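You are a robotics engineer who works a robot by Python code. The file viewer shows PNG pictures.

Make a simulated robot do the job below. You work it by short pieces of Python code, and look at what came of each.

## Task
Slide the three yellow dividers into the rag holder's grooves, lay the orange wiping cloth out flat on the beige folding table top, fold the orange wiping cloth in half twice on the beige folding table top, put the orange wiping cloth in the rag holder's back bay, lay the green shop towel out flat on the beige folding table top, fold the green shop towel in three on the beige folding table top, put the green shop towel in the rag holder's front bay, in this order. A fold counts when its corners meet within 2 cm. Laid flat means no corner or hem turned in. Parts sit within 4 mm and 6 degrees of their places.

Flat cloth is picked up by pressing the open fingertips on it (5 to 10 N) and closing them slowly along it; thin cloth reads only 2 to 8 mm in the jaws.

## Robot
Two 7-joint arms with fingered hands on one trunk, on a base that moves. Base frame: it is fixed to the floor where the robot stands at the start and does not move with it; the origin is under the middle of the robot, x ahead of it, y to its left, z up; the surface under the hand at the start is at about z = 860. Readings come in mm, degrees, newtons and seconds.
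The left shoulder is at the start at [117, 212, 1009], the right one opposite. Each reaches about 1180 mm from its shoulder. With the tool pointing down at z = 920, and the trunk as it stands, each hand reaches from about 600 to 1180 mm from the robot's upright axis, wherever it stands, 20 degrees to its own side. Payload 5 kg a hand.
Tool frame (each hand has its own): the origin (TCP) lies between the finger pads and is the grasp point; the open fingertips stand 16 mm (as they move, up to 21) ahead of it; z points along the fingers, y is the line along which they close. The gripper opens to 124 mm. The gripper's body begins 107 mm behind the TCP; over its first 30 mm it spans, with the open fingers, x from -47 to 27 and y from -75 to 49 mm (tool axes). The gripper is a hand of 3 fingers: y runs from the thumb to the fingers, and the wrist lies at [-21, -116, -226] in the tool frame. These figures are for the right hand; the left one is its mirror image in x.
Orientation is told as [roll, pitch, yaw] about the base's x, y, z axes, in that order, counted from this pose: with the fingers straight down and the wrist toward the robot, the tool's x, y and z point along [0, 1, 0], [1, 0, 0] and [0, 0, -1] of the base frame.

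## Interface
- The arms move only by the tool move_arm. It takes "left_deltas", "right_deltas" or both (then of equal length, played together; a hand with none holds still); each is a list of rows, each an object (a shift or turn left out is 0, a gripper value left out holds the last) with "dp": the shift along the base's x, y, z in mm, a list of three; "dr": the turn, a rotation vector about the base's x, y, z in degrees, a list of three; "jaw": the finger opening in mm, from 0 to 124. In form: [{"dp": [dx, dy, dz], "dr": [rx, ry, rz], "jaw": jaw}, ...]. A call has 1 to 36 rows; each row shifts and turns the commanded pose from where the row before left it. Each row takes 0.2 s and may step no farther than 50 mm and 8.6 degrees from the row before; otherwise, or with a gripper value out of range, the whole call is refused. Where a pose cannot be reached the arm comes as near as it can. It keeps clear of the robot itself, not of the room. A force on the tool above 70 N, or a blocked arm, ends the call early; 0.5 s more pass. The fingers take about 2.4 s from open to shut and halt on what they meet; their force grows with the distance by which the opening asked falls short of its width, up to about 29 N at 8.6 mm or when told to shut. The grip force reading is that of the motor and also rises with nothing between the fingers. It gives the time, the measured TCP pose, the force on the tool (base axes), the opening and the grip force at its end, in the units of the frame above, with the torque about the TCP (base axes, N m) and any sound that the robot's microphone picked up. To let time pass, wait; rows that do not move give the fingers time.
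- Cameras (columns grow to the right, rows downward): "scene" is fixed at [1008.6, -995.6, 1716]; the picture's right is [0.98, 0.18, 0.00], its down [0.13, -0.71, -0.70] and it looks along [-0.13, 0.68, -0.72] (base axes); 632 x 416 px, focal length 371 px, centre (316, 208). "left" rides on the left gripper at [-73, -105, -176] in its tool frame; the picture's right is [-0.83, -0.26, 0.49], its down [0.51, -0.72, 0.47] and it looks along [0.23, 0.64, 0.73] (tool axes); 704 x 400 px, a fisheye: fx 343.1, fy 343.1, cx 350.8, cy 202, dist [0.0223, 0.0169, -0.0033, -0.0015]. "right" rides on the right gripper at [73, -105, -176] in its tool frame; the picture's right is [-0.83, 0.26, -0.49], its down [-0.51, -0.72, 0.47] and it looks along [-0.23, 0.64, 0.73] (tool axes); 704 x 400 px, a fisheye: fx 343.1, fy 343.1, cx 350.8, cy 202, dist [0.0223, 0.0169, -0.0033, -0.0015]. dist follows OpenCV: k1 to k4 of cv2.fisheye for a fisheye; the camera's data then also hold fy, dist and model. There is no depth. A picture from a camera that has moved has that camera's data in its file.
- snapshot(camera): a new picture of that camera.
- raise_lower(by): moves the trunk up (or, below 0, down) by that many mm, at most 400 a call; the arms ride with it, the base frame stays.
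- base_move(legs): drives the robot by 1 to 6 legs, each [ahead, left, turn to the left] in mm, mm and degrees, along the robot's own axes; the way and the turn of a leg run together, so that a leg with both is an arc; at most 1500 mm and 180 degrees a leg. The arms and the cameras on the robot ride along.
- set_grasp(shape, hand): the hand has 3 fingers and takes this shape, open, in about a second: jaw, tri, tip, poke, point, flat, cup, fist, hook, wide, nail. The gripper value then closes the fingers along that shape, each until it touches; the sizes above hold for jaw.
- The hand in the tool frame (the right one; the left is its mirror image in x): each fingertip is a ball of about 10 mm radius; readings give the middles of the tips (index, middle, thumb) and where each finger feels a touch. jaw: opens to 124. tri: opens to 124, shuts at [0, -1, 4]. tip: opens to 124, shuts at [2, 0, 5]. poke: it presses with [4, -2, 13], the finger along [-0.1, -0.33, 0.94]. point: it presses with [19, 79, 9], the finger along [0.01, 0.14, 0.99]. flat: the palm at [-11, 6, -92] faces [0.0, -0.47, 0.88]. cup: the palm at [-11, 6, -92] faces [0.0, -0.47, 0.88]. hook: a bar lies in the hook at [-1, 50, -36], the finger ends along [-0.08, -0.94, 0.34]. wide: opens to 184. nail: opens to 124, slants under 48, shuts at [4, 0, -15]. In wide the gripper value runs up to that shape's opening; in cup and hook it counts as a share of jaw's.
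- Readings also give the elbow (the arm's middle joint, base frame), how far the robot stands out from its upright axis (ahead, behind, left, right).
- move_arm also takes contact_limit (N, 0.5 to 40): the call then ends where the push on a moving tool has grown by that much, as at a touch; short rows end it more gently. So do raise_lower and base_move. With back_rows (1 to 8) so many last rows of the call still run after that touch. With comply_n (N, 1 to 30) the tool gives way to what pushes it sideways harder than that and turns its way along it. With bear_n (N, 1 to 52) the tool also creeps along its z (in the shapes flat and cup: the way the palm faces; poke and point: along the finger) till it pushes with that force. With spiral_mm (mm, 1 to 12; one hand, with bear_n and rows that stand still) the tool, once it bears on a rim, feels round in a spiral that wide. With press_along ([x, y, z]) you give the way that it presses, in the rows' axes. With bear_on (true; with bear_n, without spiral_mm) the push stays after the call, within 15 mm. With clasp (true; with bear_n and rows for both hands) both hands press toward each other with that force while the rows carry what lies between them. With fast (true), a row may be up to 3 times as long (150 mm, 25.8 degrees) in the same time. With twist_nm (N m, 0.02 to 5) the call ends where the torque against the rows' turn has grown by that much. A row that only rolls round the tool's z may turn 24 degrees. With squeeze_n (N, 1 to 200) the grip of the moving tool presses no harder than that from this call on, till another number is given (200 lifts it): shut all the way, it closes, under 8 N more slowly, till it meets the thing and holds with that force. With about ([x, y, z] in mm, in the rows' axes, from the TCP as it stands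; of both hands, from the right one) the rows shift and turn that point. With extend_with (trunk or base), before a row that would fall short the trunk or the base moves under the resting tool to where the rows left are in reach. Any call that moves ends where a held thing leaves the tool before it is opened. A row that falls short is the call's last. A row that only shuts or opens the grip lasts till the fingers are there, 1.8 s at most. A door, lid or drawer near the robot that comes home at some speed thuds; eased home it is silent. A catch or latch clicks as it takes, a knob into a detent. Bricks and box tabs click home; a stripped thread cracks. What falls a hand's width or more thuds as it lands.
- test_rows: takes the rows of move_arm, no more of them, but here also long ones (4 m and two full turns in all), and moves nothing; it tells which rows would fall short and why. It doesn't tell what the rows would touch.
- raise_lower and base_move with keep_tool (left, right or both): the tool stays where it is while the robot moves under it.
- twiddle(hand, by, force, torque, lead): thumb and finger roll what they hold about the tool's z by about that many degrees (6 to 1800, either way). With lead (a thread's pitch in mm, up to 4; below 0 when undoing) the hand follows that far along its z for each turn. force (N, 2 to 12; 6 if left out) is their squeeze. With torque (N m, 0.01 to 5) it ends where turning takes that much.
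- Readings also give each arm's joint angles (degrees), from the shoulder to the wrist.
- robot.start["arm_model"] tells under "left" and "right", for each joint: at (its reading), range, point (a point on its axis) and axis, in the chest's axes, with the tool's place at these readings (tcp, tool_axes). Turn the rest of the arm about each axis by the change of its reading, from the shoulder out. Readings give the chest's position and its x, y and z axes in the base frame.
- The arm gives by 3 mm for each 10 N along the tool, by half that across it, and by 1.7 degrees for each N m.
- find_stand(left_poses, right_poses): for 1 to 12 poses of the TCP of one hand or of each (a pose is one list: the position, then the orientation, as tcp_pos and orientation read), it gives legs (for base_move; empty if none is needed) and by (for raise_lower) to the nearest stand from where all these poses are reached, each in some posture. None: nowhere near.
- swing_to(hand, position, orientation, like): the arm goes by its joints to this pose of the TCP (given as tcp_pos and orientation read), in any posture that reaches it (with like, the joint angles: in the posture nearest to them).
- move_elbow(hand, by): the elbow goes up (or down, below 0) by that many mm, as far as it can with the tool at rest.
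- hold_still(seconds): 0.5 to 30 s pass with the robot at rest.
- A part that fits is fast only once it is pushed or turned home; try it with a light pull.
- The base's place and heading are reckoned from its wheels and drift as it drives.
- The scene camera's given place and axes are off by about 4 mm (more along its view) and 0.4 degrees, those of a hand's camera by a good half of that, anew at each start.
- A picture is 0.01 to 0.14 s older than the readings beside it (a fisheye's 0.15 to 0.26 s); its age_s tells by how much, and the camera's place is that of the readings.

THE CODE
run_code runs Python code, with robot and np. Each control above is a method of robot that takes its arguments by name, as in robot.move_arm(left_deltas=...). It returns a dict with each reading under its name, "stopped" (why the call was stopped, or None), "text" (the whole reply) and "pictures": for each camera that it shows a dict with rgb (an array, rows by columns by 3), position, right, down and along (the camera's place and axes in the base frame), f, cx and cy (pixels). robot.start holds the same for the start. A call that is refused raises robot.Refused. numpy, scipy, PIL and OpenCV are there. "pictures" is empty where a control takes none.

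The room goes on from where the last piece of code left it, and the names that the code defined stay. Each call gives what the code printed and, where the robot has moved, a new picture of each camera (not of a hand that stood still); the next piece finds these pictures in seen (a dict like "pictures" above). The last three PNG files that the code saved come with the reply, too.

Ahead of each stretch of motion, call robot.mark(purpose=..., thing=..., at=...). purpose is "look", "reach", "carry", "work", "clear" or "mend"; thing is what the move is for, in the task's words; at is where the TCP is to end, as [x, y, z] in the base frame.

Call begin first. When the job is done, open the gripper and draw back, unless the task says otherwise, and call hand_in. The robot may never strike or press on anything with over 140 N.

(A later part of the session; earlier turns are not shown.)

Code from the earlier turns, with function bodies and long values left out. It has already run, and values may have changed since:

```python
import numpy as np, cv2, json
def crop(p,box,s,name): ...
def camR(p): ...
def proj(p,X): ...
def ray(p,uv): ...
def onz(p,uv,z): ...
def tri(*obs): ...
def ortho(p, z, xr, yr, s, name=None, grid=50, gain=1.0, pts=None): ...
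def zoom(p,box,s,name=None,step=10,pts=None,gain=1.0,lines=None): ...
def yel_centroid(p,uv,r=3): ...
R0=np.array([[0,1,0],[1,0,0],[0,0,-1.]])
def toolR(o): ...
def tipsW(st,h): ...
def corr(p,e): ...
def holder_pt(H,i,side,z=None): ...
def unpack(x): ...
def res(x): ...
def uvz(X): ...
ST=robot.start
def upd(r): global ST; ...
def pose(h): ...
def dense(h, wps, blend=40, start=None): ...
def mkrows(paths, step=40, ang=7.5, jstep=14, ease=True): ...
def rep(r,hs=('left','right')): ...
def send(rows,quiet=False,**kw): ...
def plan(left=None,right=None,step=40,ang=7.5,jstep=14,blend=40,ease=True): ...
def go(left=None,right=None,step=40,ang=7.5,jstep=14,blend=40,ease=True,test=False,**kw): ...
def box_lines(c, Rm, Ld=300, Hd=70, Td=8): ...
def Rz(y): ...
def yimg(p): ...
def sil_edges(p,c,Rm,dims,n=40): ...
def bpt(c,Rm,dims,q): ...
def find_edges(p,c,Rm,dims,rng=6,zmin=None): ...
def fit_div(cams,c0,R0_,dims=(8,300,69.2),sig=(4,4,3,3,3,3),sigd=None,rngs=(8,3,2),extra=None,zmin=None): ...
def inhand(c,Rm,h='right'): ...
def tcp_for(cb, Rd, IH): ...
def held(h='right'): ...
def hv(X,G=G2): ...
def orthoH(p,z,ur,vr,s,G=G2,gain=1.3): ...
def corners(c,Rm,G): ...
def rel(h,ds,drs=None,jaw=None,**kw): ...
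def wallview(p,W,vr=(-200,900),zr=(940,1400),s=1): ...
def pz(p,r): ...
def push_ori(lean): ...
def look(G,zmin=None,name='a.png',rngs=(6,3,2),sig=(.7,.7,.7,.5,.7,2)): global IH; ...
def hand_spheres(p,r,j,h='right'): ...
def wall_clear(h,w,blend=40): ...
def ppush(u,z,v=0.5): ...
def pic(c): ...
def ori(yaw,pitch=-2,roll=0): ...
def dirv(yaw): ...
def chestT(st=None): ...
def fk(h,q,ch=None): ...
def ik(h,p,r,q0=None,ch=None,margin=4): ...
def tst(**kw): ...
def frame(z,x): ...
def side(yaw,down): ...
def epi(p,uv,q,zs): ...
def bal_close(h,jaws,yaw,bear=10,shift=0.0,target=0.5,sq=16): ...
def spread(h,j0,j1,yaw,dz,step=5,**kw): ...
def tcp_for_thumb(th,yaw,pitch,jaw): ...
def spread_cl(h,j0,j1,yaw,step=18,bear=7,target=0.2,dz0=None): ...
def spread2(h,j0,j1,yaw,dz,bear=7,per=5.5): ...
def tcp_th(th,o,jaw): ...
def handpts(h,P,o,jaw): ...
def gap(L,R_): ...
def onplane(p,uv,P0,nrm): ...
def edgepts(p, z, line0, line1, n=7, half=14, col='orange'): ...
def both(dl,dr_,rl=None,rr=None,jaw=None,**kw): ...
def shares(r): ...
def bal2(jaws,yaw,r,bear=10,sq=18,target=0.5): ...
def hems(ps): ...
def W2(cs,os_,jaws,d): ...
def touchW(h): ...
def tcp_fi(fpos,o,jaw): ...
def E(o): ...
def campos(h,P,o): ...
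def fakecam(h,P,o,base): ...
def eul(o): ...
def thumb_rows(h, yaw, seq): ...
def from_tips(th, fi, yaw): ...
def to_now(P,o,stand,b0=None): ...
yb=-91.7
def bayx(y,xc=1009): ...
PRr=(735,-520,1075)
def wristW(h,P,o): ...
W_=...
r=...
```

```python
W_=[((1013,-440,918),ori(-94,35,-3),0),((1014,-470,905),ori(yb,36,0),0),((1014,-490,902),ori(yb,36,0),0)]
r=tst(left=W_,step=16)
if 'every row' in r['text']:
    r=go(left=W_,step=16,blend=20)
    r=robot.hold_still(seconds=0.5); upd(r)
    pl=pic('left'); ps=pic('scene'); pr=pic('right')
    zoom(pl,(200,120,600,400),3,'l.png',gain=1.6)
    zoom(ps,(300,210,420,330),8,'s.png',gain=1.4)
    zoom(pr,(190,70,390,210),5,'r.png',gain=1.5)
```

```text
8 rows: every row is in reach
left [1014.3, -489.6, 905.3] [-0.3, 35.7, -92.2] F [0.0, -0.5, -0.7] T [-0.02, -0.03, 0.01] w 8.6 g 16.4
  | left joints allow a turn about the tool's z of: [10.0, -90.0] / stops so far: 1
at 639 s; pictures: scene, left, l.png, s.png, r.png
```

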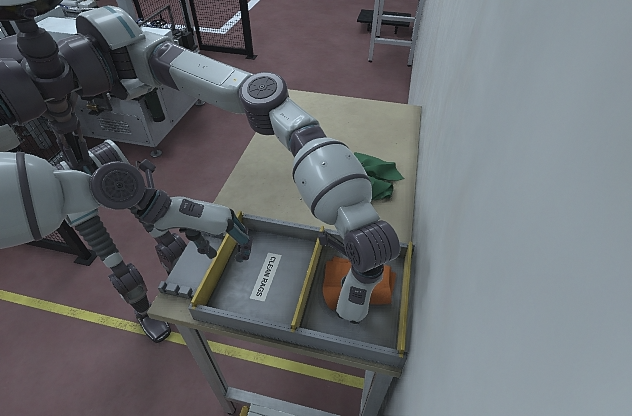

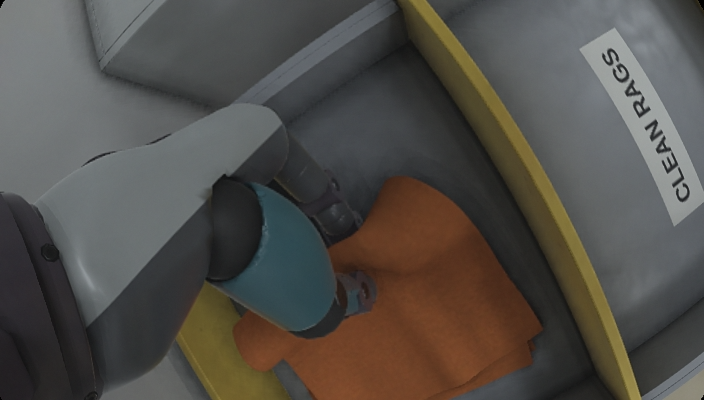

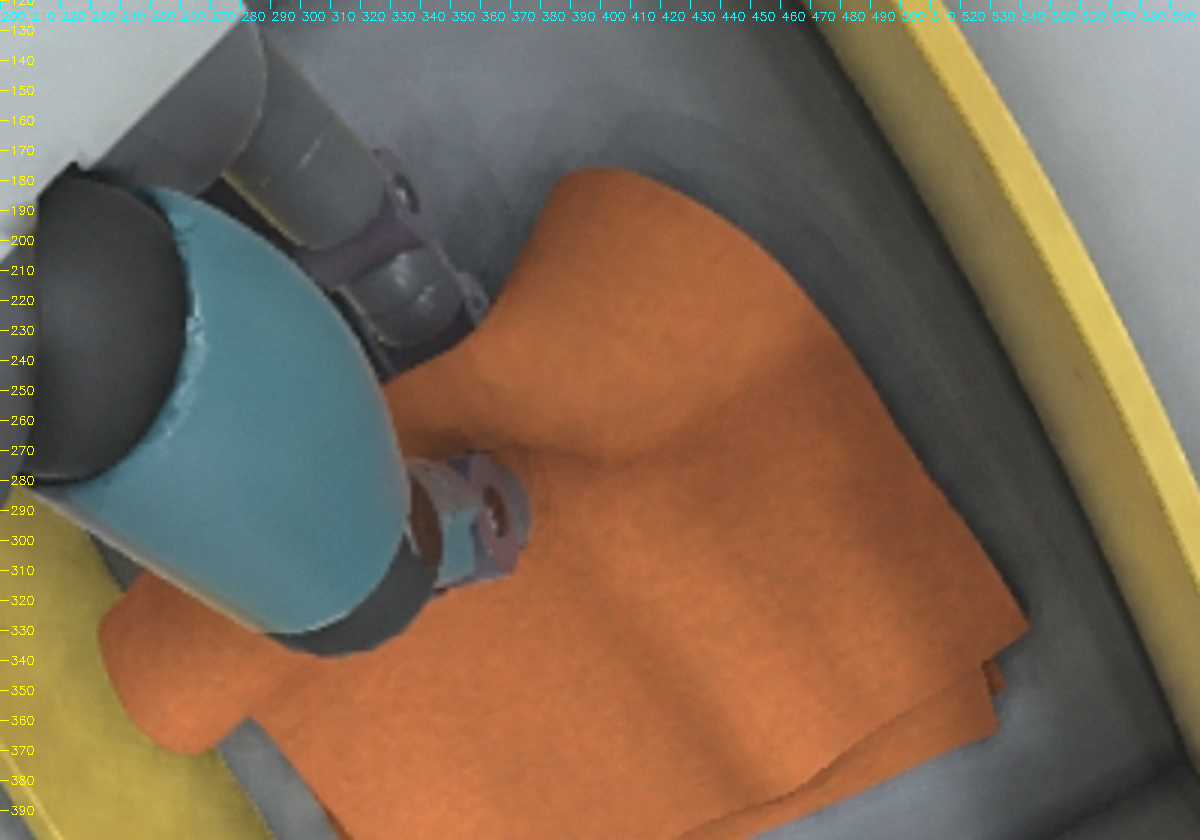

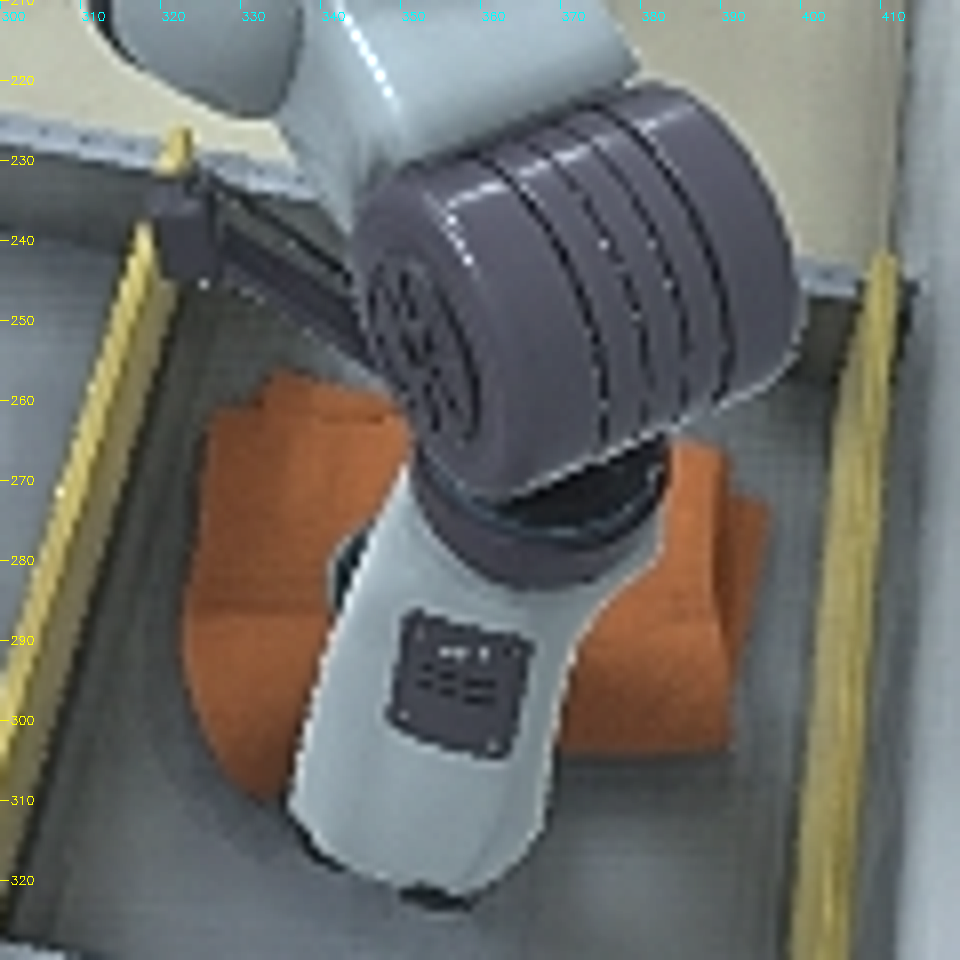

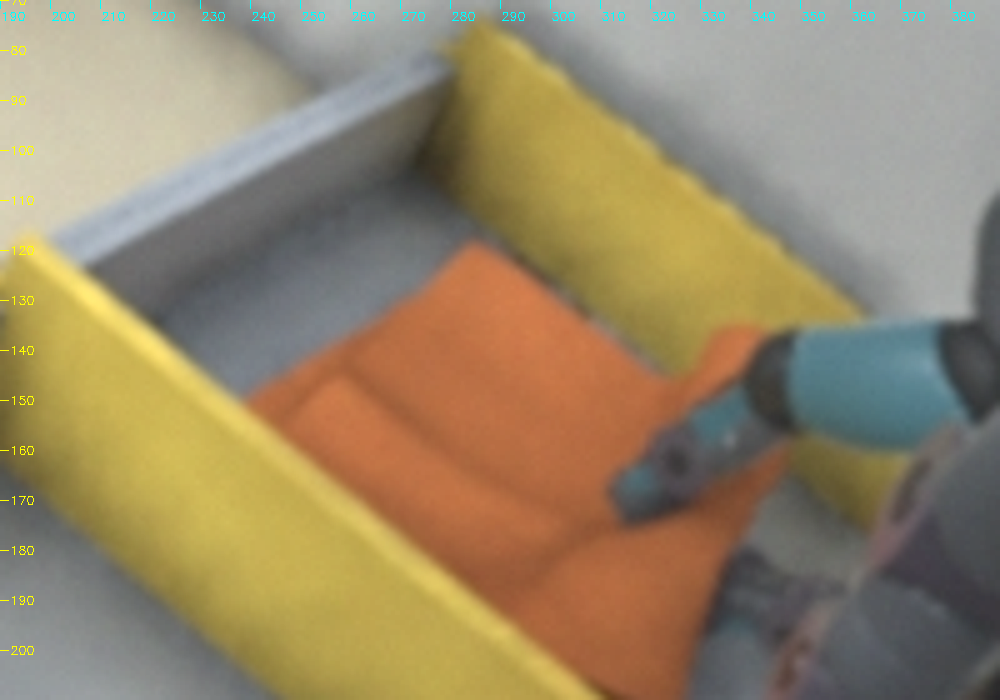

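```python
W_=[((1014,-491,901),ori(yb,35),12),((1014,-495,903),ori(yb,32),25),((1014,-506,902),ori(yb,22),31),((1013,-519,902),ori(yb,10),35),((1013,-526,910),ori(yb,3),40),((1013,-522,950),ori(yb,0),42),((1012,-450,985),ori(yb,-3),42),((1012,-400,985),ori(yb,-5),42)]
r=tst(left=W_,step=18,jstep=7)
if 'every row' in r['text']:
    robot.mark(purpose='clear',thing='orange wiping cloth',at=[1012,-400,985])
    r=go(left=W_[:5],step=10,jstep=7,ang=5,blend=6,ease=False)
    r=go(left=W_[5:],step=30,blend=20)
    r=robot.hold_still(seconds=0.5); upd(r)
    pl=pic('left'); ps=pic('scene'); pr=pic('right')
    ortho(pl,877,(880,1150),(-620,-300),3.3,'l.png',grid=20,gain=1.6)
    ortho(ps,877,(880,1150),(-630,-310),3.3,'s.png',grid=20,gain=1.4)
```

```text
18 rows: every row is in reach
left [1012.3, -526.0, 909.1] [0.2, 3.2, -91.6] F [0.3, 0.1, 1.2] T [0.01, -0.04, -0.03] w 38.4 g 0.0
  | left joints allow a turn about the tool's z of: [30.0, -170.0] / stops so far: 1
left [1012.9, -401.0, 985.2] [0.1, -5.0, -91.5] F [-0.2, -0.2, -0.4] T [-0.04, 0.01, 0.04] w 41.0 g 0.1
  | left joints allow a turn about the tool's z of: [120.0, -220.0] / stops so far: 1
at 644 s; pictures: scene, left, l.png, s.png
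```

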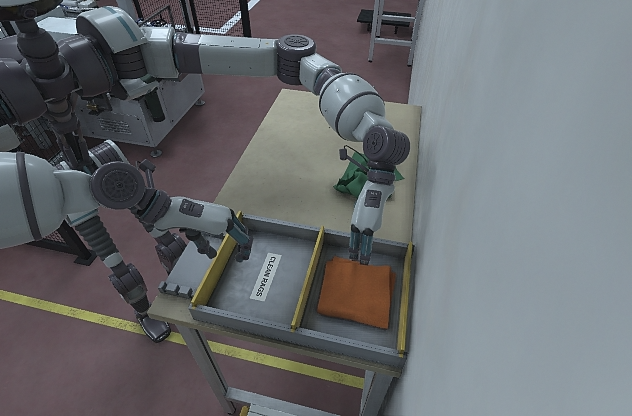

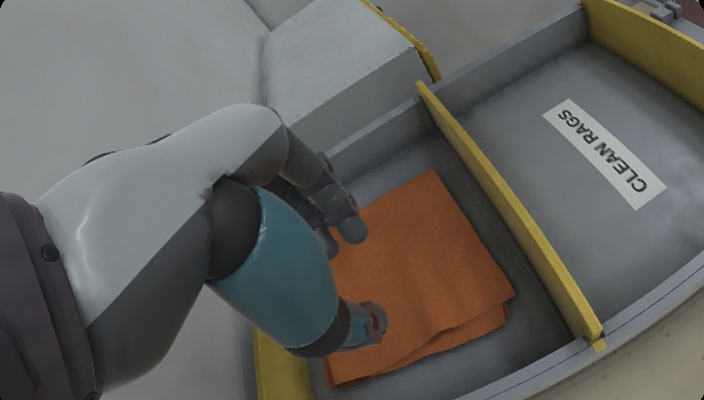

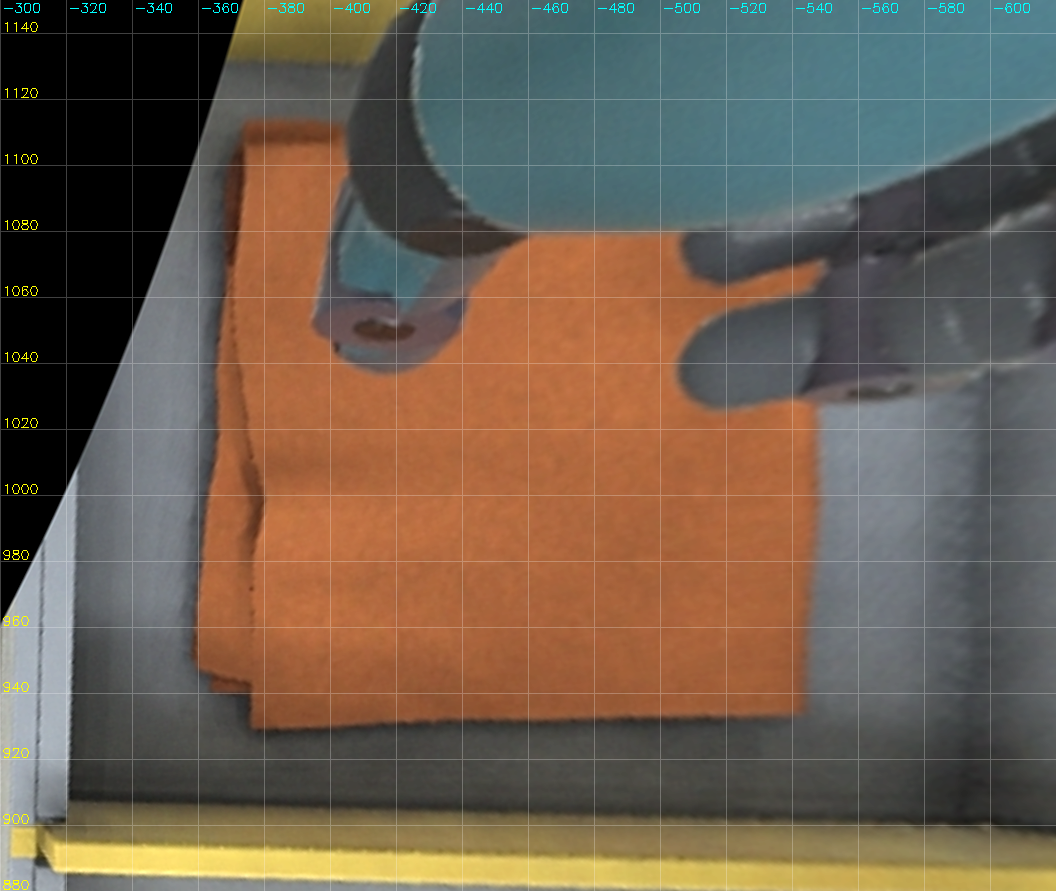

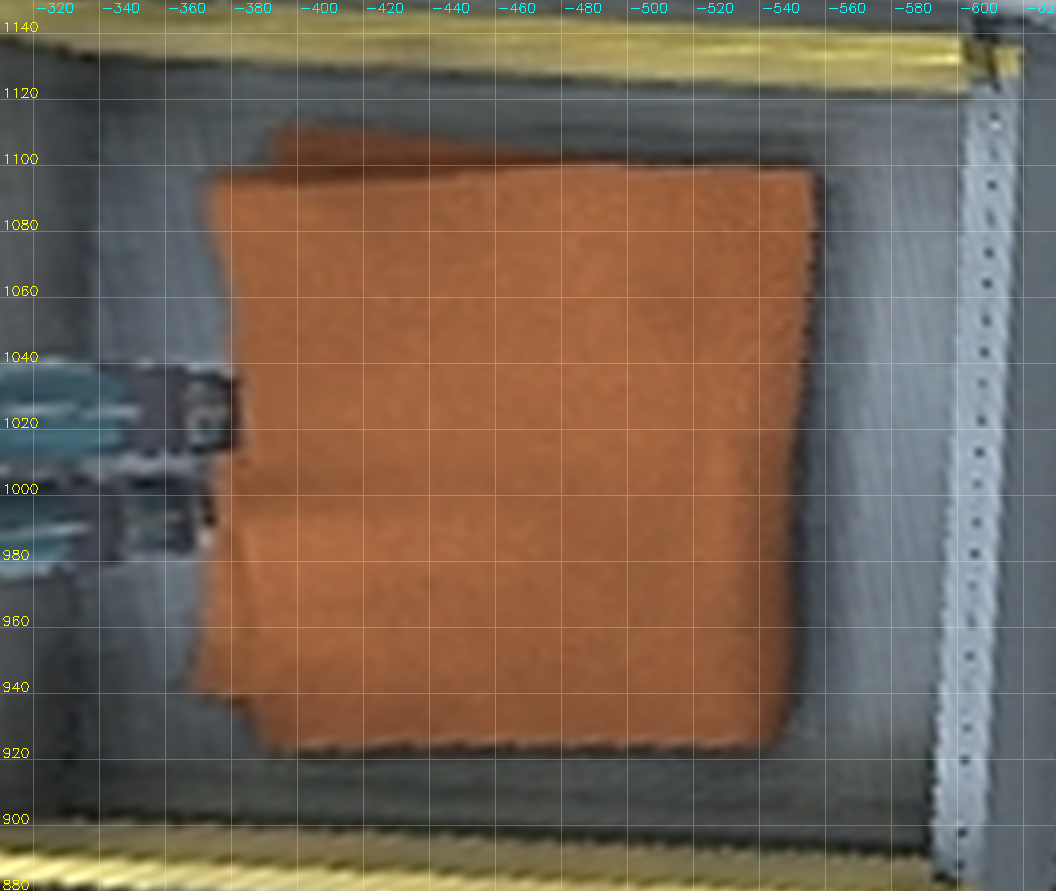

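```python
o=ori(yb,-14,14); j=40
th0=np.array([1079,-392,897.]); th1=np.array([1098,-391,896.])
P0=tcp_th(th0,o,j); P1=tcp_th(th1,o,j)
print(P0,P1,wristW('left',P1,o))
M=o.as_matrix()@R0
print('middle tip',P1+M@[16,30,5.5],'knuckle side',P1+M@[37,50,-100],P1+M@[30,70,-45])
W_=[(P0+[-8,0,45],o,j),(P0+[0,0,14],o,j),(P0,o,j)]
r=tst(left=W_+[(P1,o,j)],step=20)
if 'every row' in r['text']:
    robot.mark(purpose='mend',thing='orange wiping cloth',at=[float(v) for v in P1])
    r=go(left=W_,step=18,blend=10)
    r=robot.hold_still(seconds=0.5); upd(r)
    print(tipsW(ST,'left'))
    pl=pic('left'); ps=pic('scene')
    ortho(pl,877,(880,1150),(-620,-300),3.3,'l.png',grid=20,gain=1.6)
    zoom(ps,(360,240,420,310),13,'s.png',gain=1.4)
```

```text
[1077.2 -420.1  908. ] [1096.2 -419.1  907. ] [1066.9 -251.4 1096.7]
middle tip [1112.2 -449.1  912.9] knuckle side [1107.2 -442.3 1022. ] [1112.8 -475.2  973.4]
8 rows: every row is in reach
left [1076.3, -420.3, 906.3] [13.7, -14.0, -92.0] F [-0.1, 0.0, -0.6] T [0.02, 0.01, -0.02] w 39.8 g 0.1
  | left joints allow a turn about the tool's z of: [110.0, -20.0] / stops so far: 1
[[1066.8 -451.3  906.7]
 [1091.7 -450.6  912.3]
 [1078.2 -391.3  895.4]]
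at 647 s; pictures: scene, left, l.png, s.png
```

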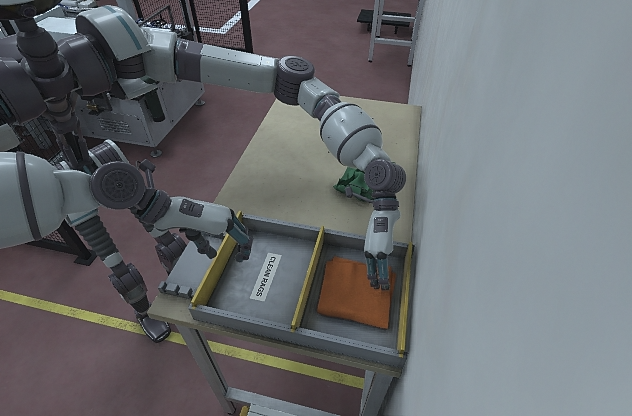

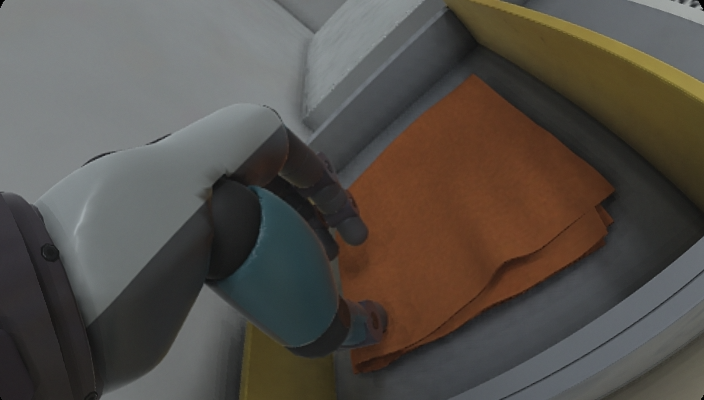

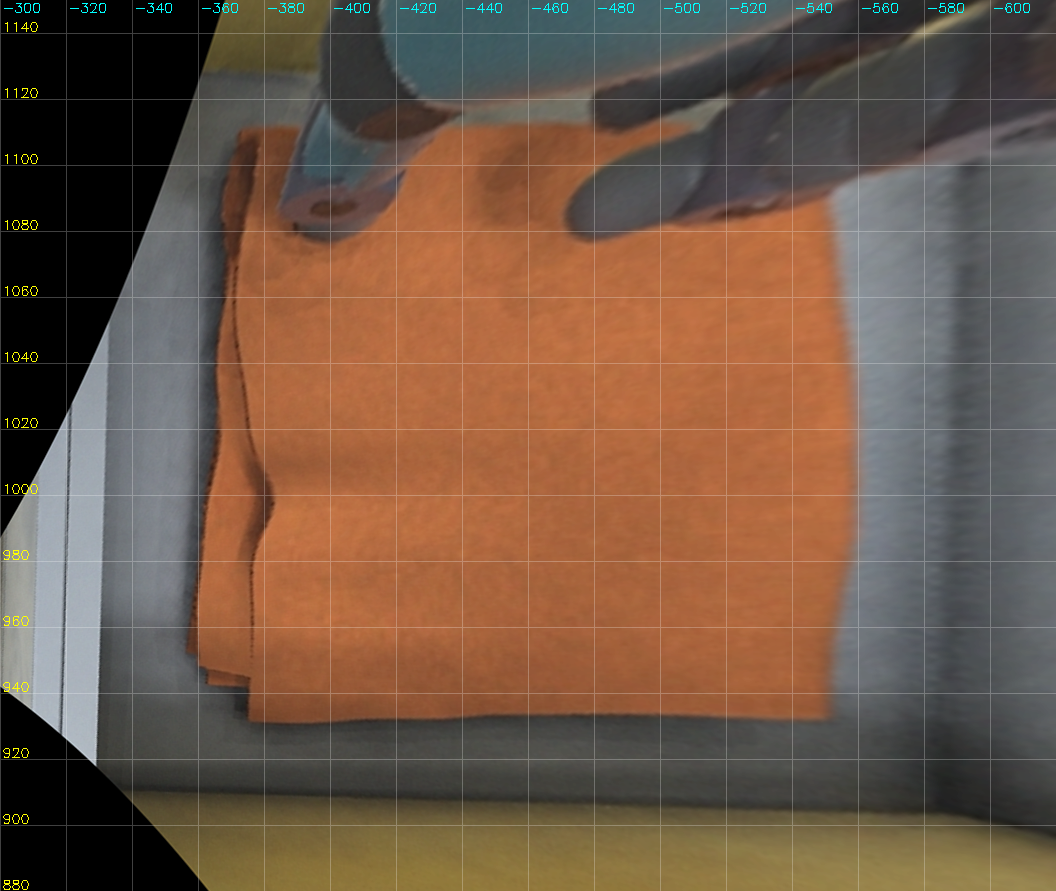

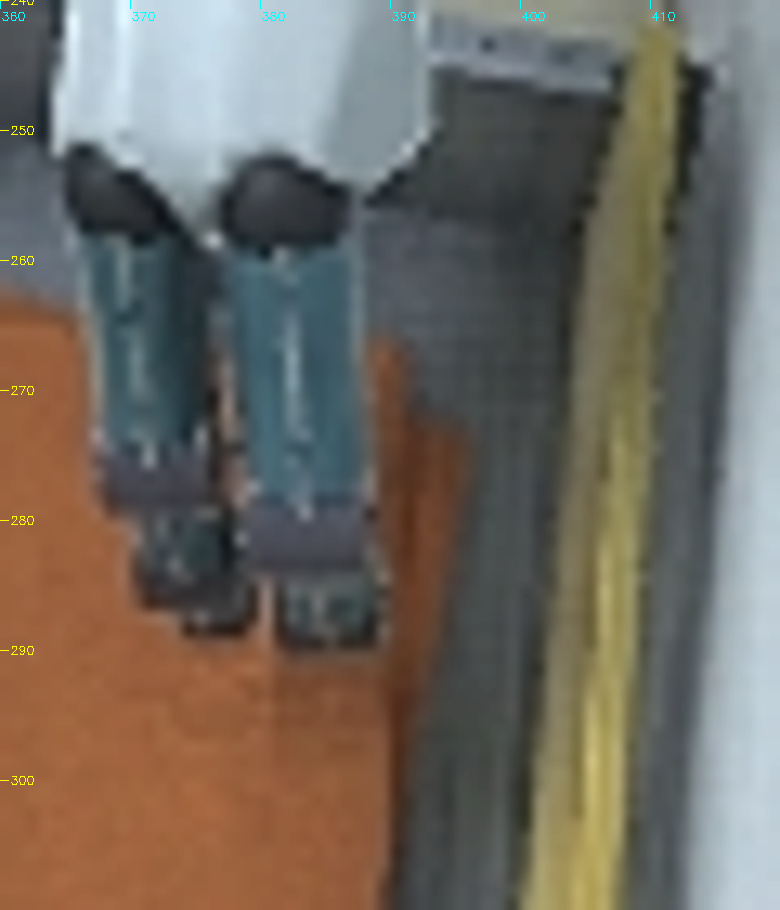

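```python
r=rel('left',[[0,0,-3],[3,0,0],[5,0,0],[5,0,0],[4,0,0],[2,0,0],[0,0,0],[0,0,0]])
print(tipsW(ST,'left'))
pl=pic('left'); ps=pic('scene')
ortho(pl,877,(880,1150),(-620,-300),3.3,'l.png',grid=20,gain=1.6)
zoom(ps,(310,240,420,340),8,'s.png',gain=1.4)
```

```text
left [1095.2, -420.3, 903.3] [13.7, -14.0, -92.0] F [0.4, -0.4, 0.4] T [0.03, -0.01, 0.02] w 39.8 g 0.1
  | left joints allow a turn about the tool's z of: [60.0, -20.0] / stops so far: 1
[[1085.8 -451.2  903.4]
 [1110.7 -450.5  909. ]
 [1097.2 -391.2  892.1]]
at 648 s; pictures: scene, left, l.png, s.png
```

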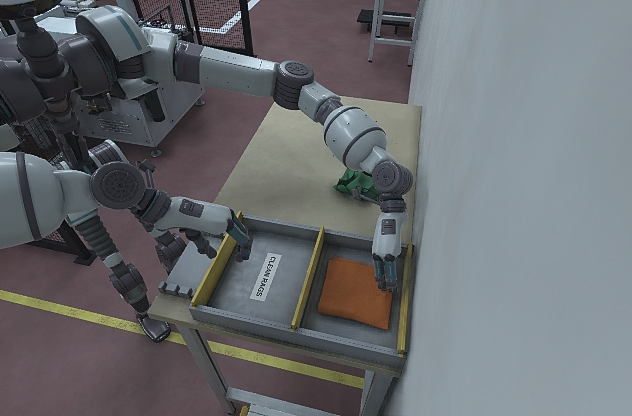

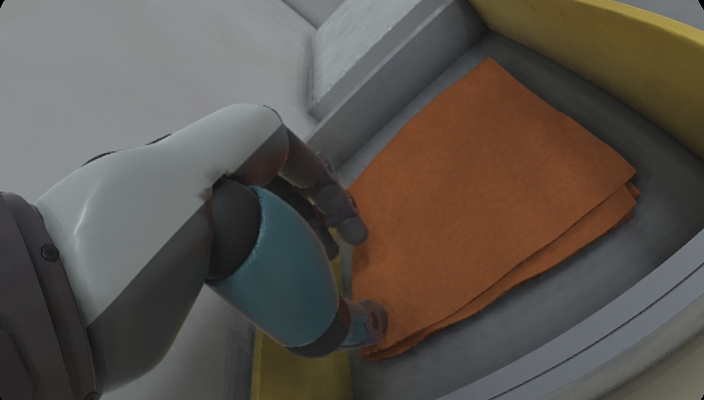

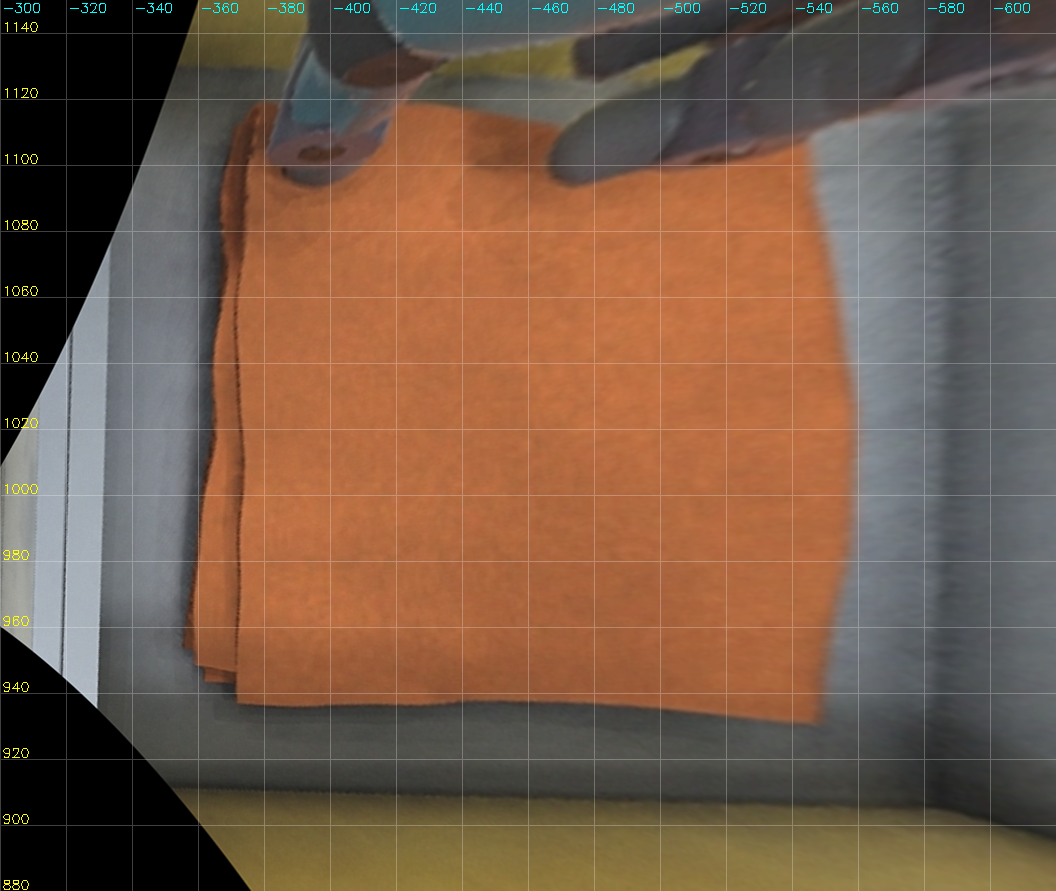

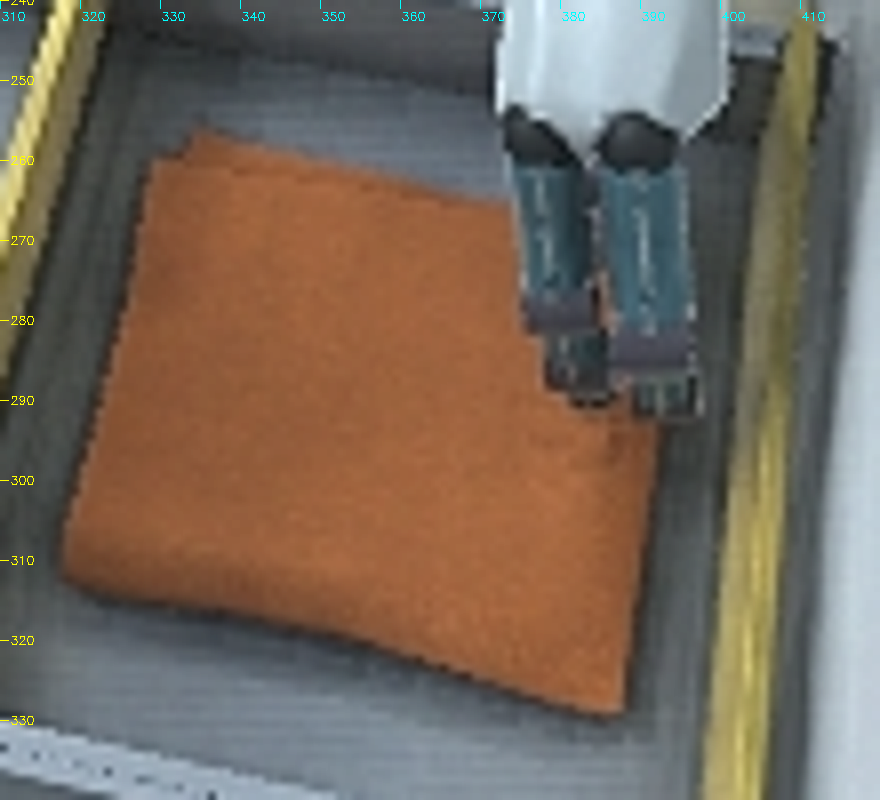

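```python
r=rel('left',[[3,1,-0.5],[3,1,-0.5],[2,1,0],[0,0,0],[0,0,0]])
print(tipsW(ST,'left'))
pl=pic('left'); ortho(pl,877,(900,1000),(-420,-330),9,'l0.png',grid=10,gain=1.8)
r=rel('left',[[0,0,8],[-3,0,14],[-6,0,14],[-4,0,6],[0,0,0],[0,0,0]])
pl=pic('left'); ps=pic('scene')
ortho(pl,877,(880,1150),(-620,-300),3.3,'l.png',grid=20,gain=1.6)
zoom(ps,(310,240,420,340),8,'s.png',gain=1.4)
```

```text
left [1103.5, -416.8, 902.3] [13.7, -14.0, -92.0] F [1.0, 0.2, 0.3] T [0.03, 0.02, -0.02] w 39.8 g 0.1
  | left joints allow a turn about the tool's z of: [50.0, -20.0] / stops so far: 1
[[1094.1 -447.7  902.4]
 [1119.  -447.   908. ]
 [1105.5 -387.7  891.1]]
left [1089.5, -418.1, 945.0] [13.7, -14.0, -92.0] F [-0.2, -0.5, 0.0] T [0.0, -0.03, -0.03] w 39.8 g 0.0
  | left joints allow a turn about the tool's z of: [70.0, -20.0] / stops so far: 1
at 651 s; pictures: scene, left, l0.png, l.png, s.png
```

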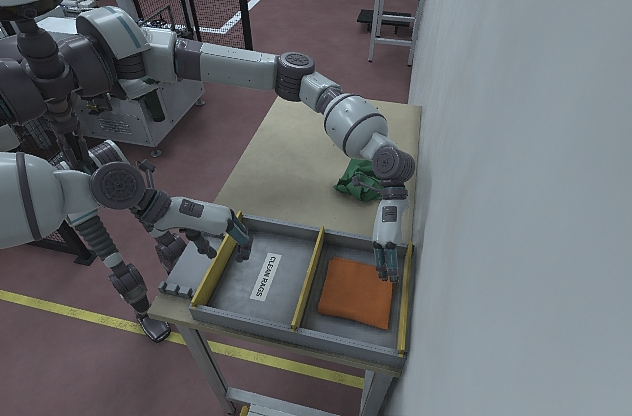

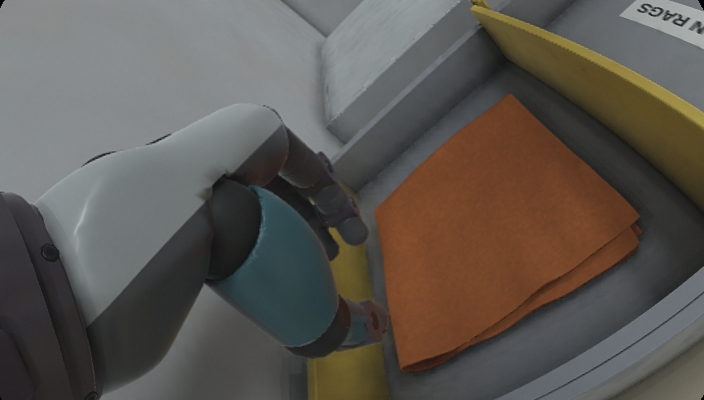

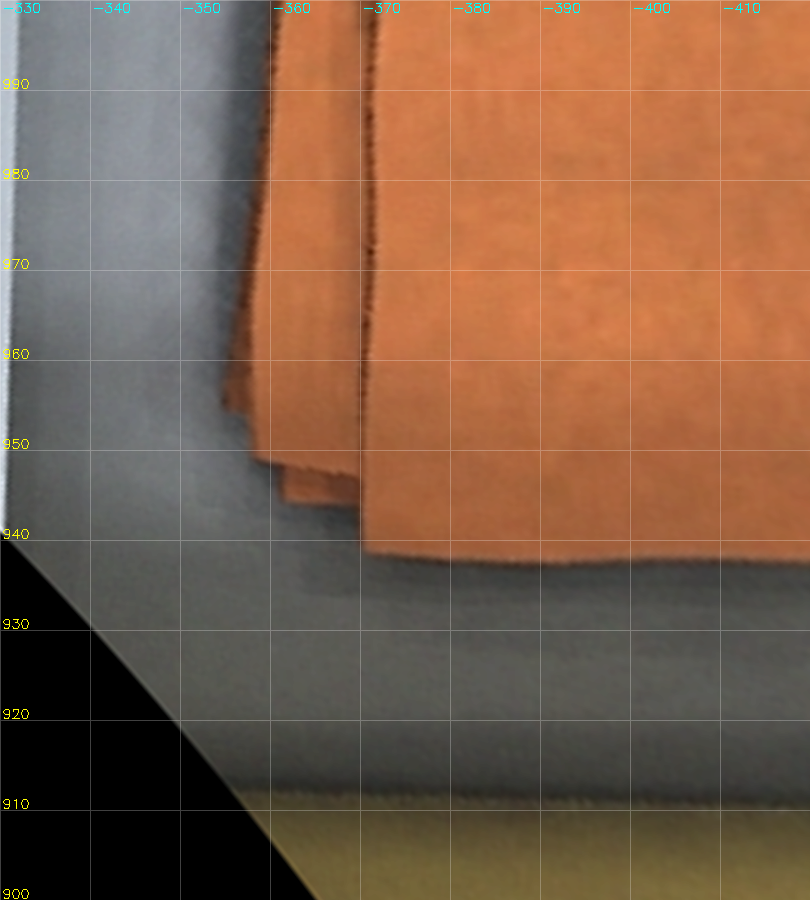

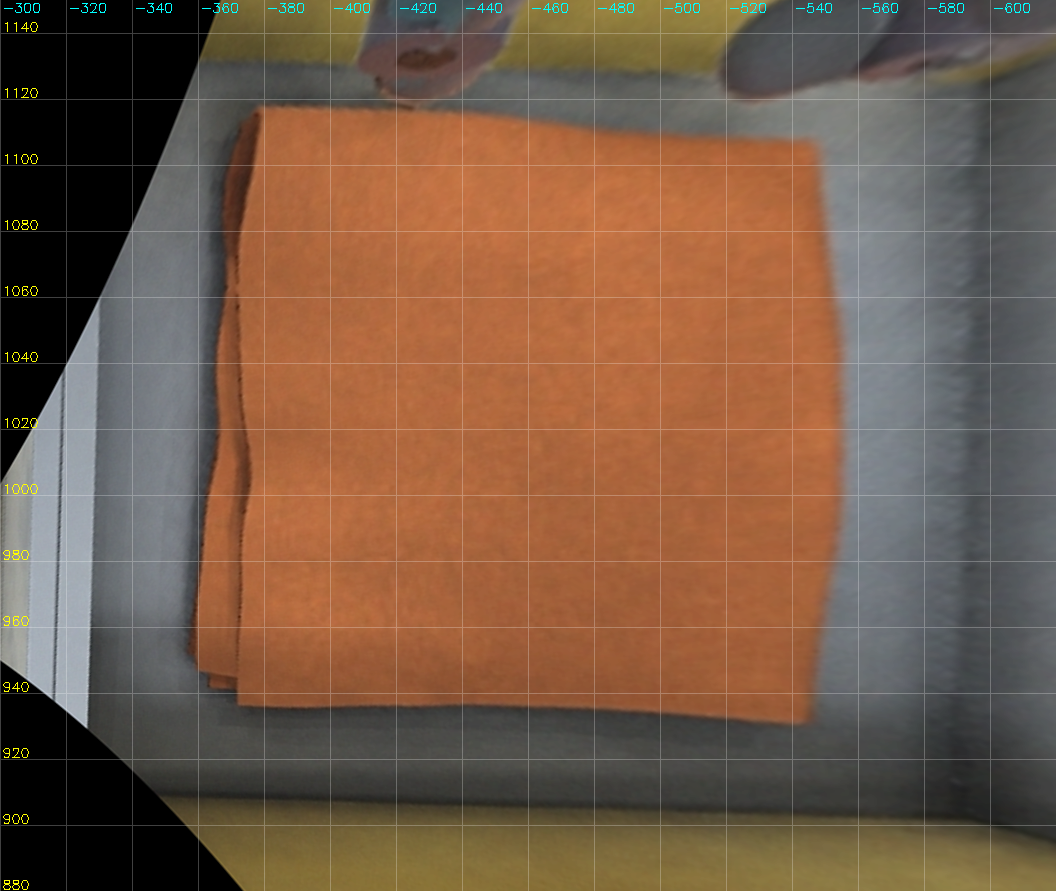

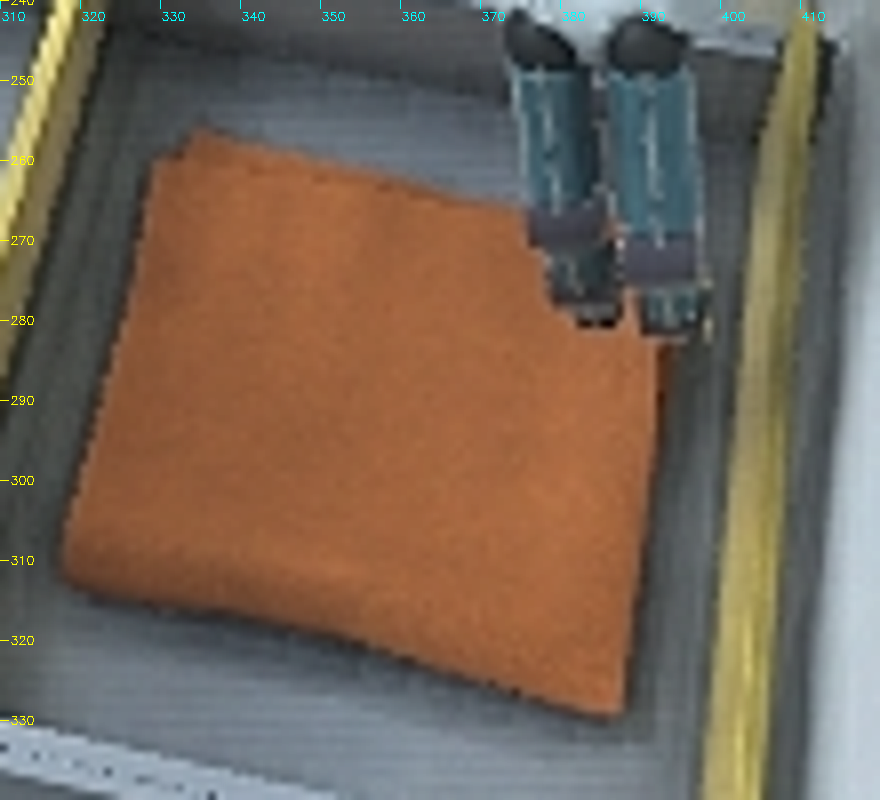

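```python
o=ori(yb,-14,14); j=40
P0=tcp_th(np.array([1080,-390,891.5]),o,j)
r=go(left=[(P0+[0,0,16],o,j),(P0,o,j)],step=16,blend=8)
r=robot.hold_still(seconds=0.5); upd(r); z=tipsW(ST,'left')[2][2]; print(tipsW(ST,'left')[2])
r=rel('left',[[0,0,890.3-z],[3,0.5,0],[5,1,0],[5,1,0],[5,1,0],[4,1,0],[2,0.5,0],[0,0,0],[0,0,0]])
print(tipsW(ST,'left'))
pl=pic('left'); ortho(pl,877,(900,1000),(-420,-330),9,'l0.png',grid=10,gain=1.8)
ortho(pl,877,(880,1150),(-620,-300),3.3,'l.png',grid=20,gain=1.6)
```

```text
left [1079.4, -416.1, 901.4] [14.2, -14.4, -91.7] F [0.1, 0.4, -0.6] T [-0.01, -0.01, -0.04] w 39.8 g 0.0
  | left joints allow a turn about the tool's z of: [110.0, -20.0] / stops so far: 1
[1081.3 -387.1  890.3]
left [1102.7, -411.2, 900.8] [14.2, -14.4, -91.7] F [-0.2, 0.0, 0.2] T [-0.03, 0.0, -0.01] w 39.8 g 0.0
  | left joints allow a turn about the tool's z of: [60.0, -20.0] / stops so far: 1
[[1093.6 -442.2  901. ]
 [1118.4 -441.2  906.9]
 [1104.6 -382.2  889.5]]
at 655 s; pictures: scene, left, l0.png, l.png
```

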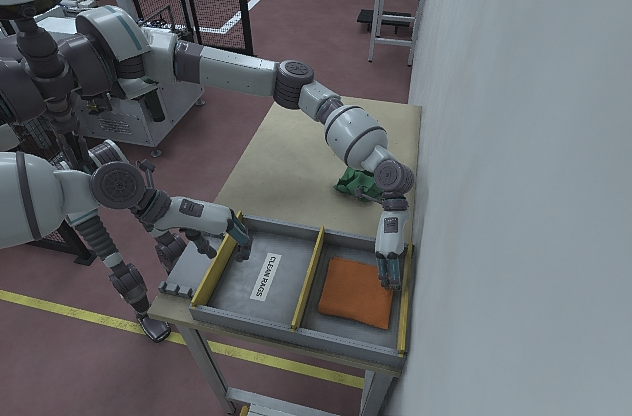

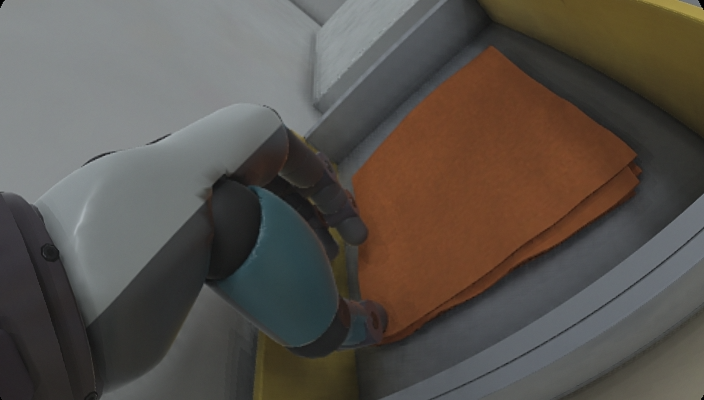

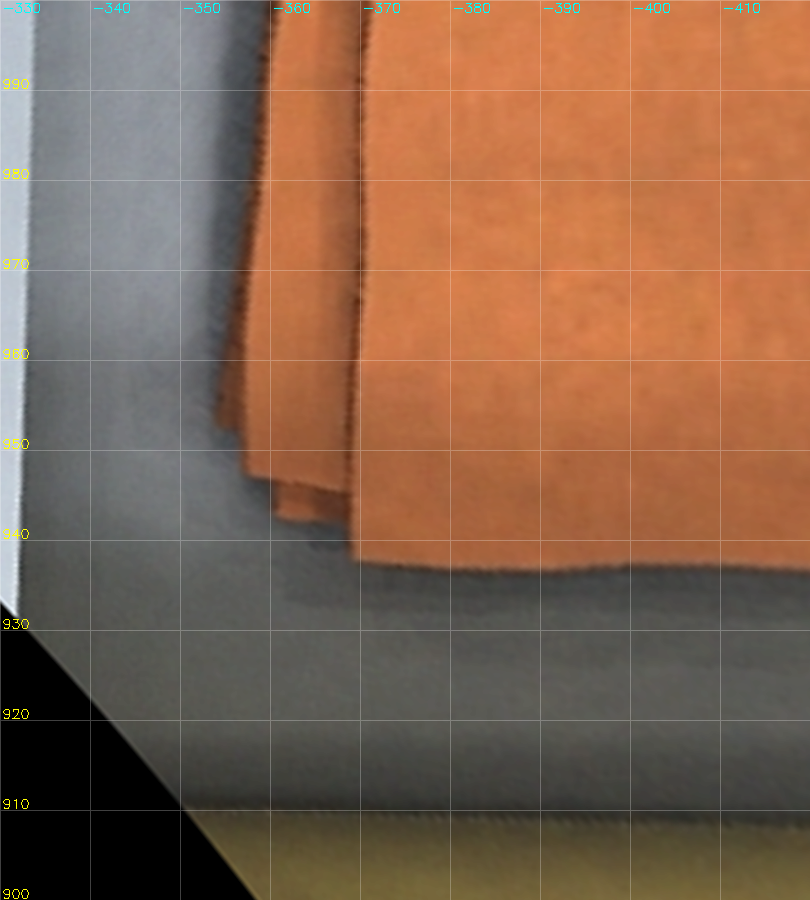

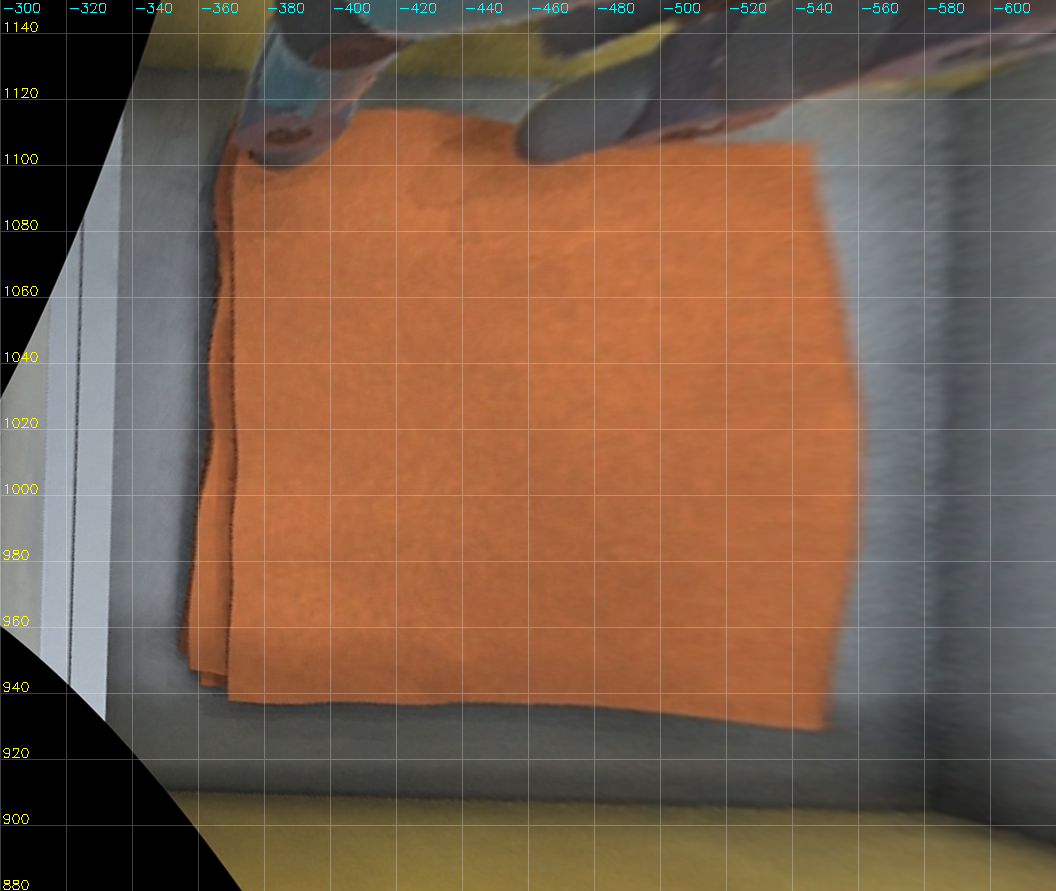

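```python
pA=pic('left')
W_=[((1100,-412,915),ori(yb,-14,14),40),((1060,-400,955),ori(yb,-6,6),40),((1015,-420,950),ori(yb,12,-2),40)]
r=tst(left=W_,step=25)
if 'every row' in r['text']:
    robot.mark(purpose='clear',thing='orange wiping cloth',at=[1015,-420,950])
    r=go(left=W_,step=25,blend=15)
    r=robot.hold_still(seconds=0.5); upd(r)
    pB=pic('left'); print(pA['position'],pB['position'])
    for nm,p in (('a.png',pA),('b.png',pB)):
        q=dict(p); q['rgb']=np.clip(255*(p['rgb']/255.)**0.7,0,255).astype(np.uint8)
        c=proj(p,np.array([945,-363,873.])); print(c)
        zoom(q,(int(c[0])-25,int(c[1])-28,int(c[0])+20,int(c[1])+25),18,nm,gain=1.4,step=5)
```

```text
7 rows: every row is in reach
left [1016.1, -420.1, 954.0] [-1.9, 12.1, -91.5] F [0.3, -0.2, 0.3] T [0.0, 0.0, 0.04] w 39.8 g 0.1
  | left joints allow a turn about the tool's z of: [50.0, -190.0] / stops so far: 1
[ 994.5 -271.  1021. ] [ 953.1 -355.6 1146.1]
[637.  176.6]
[500.5 305.6]
at 657 s; pictures: scene, left, a.png, b.png
```

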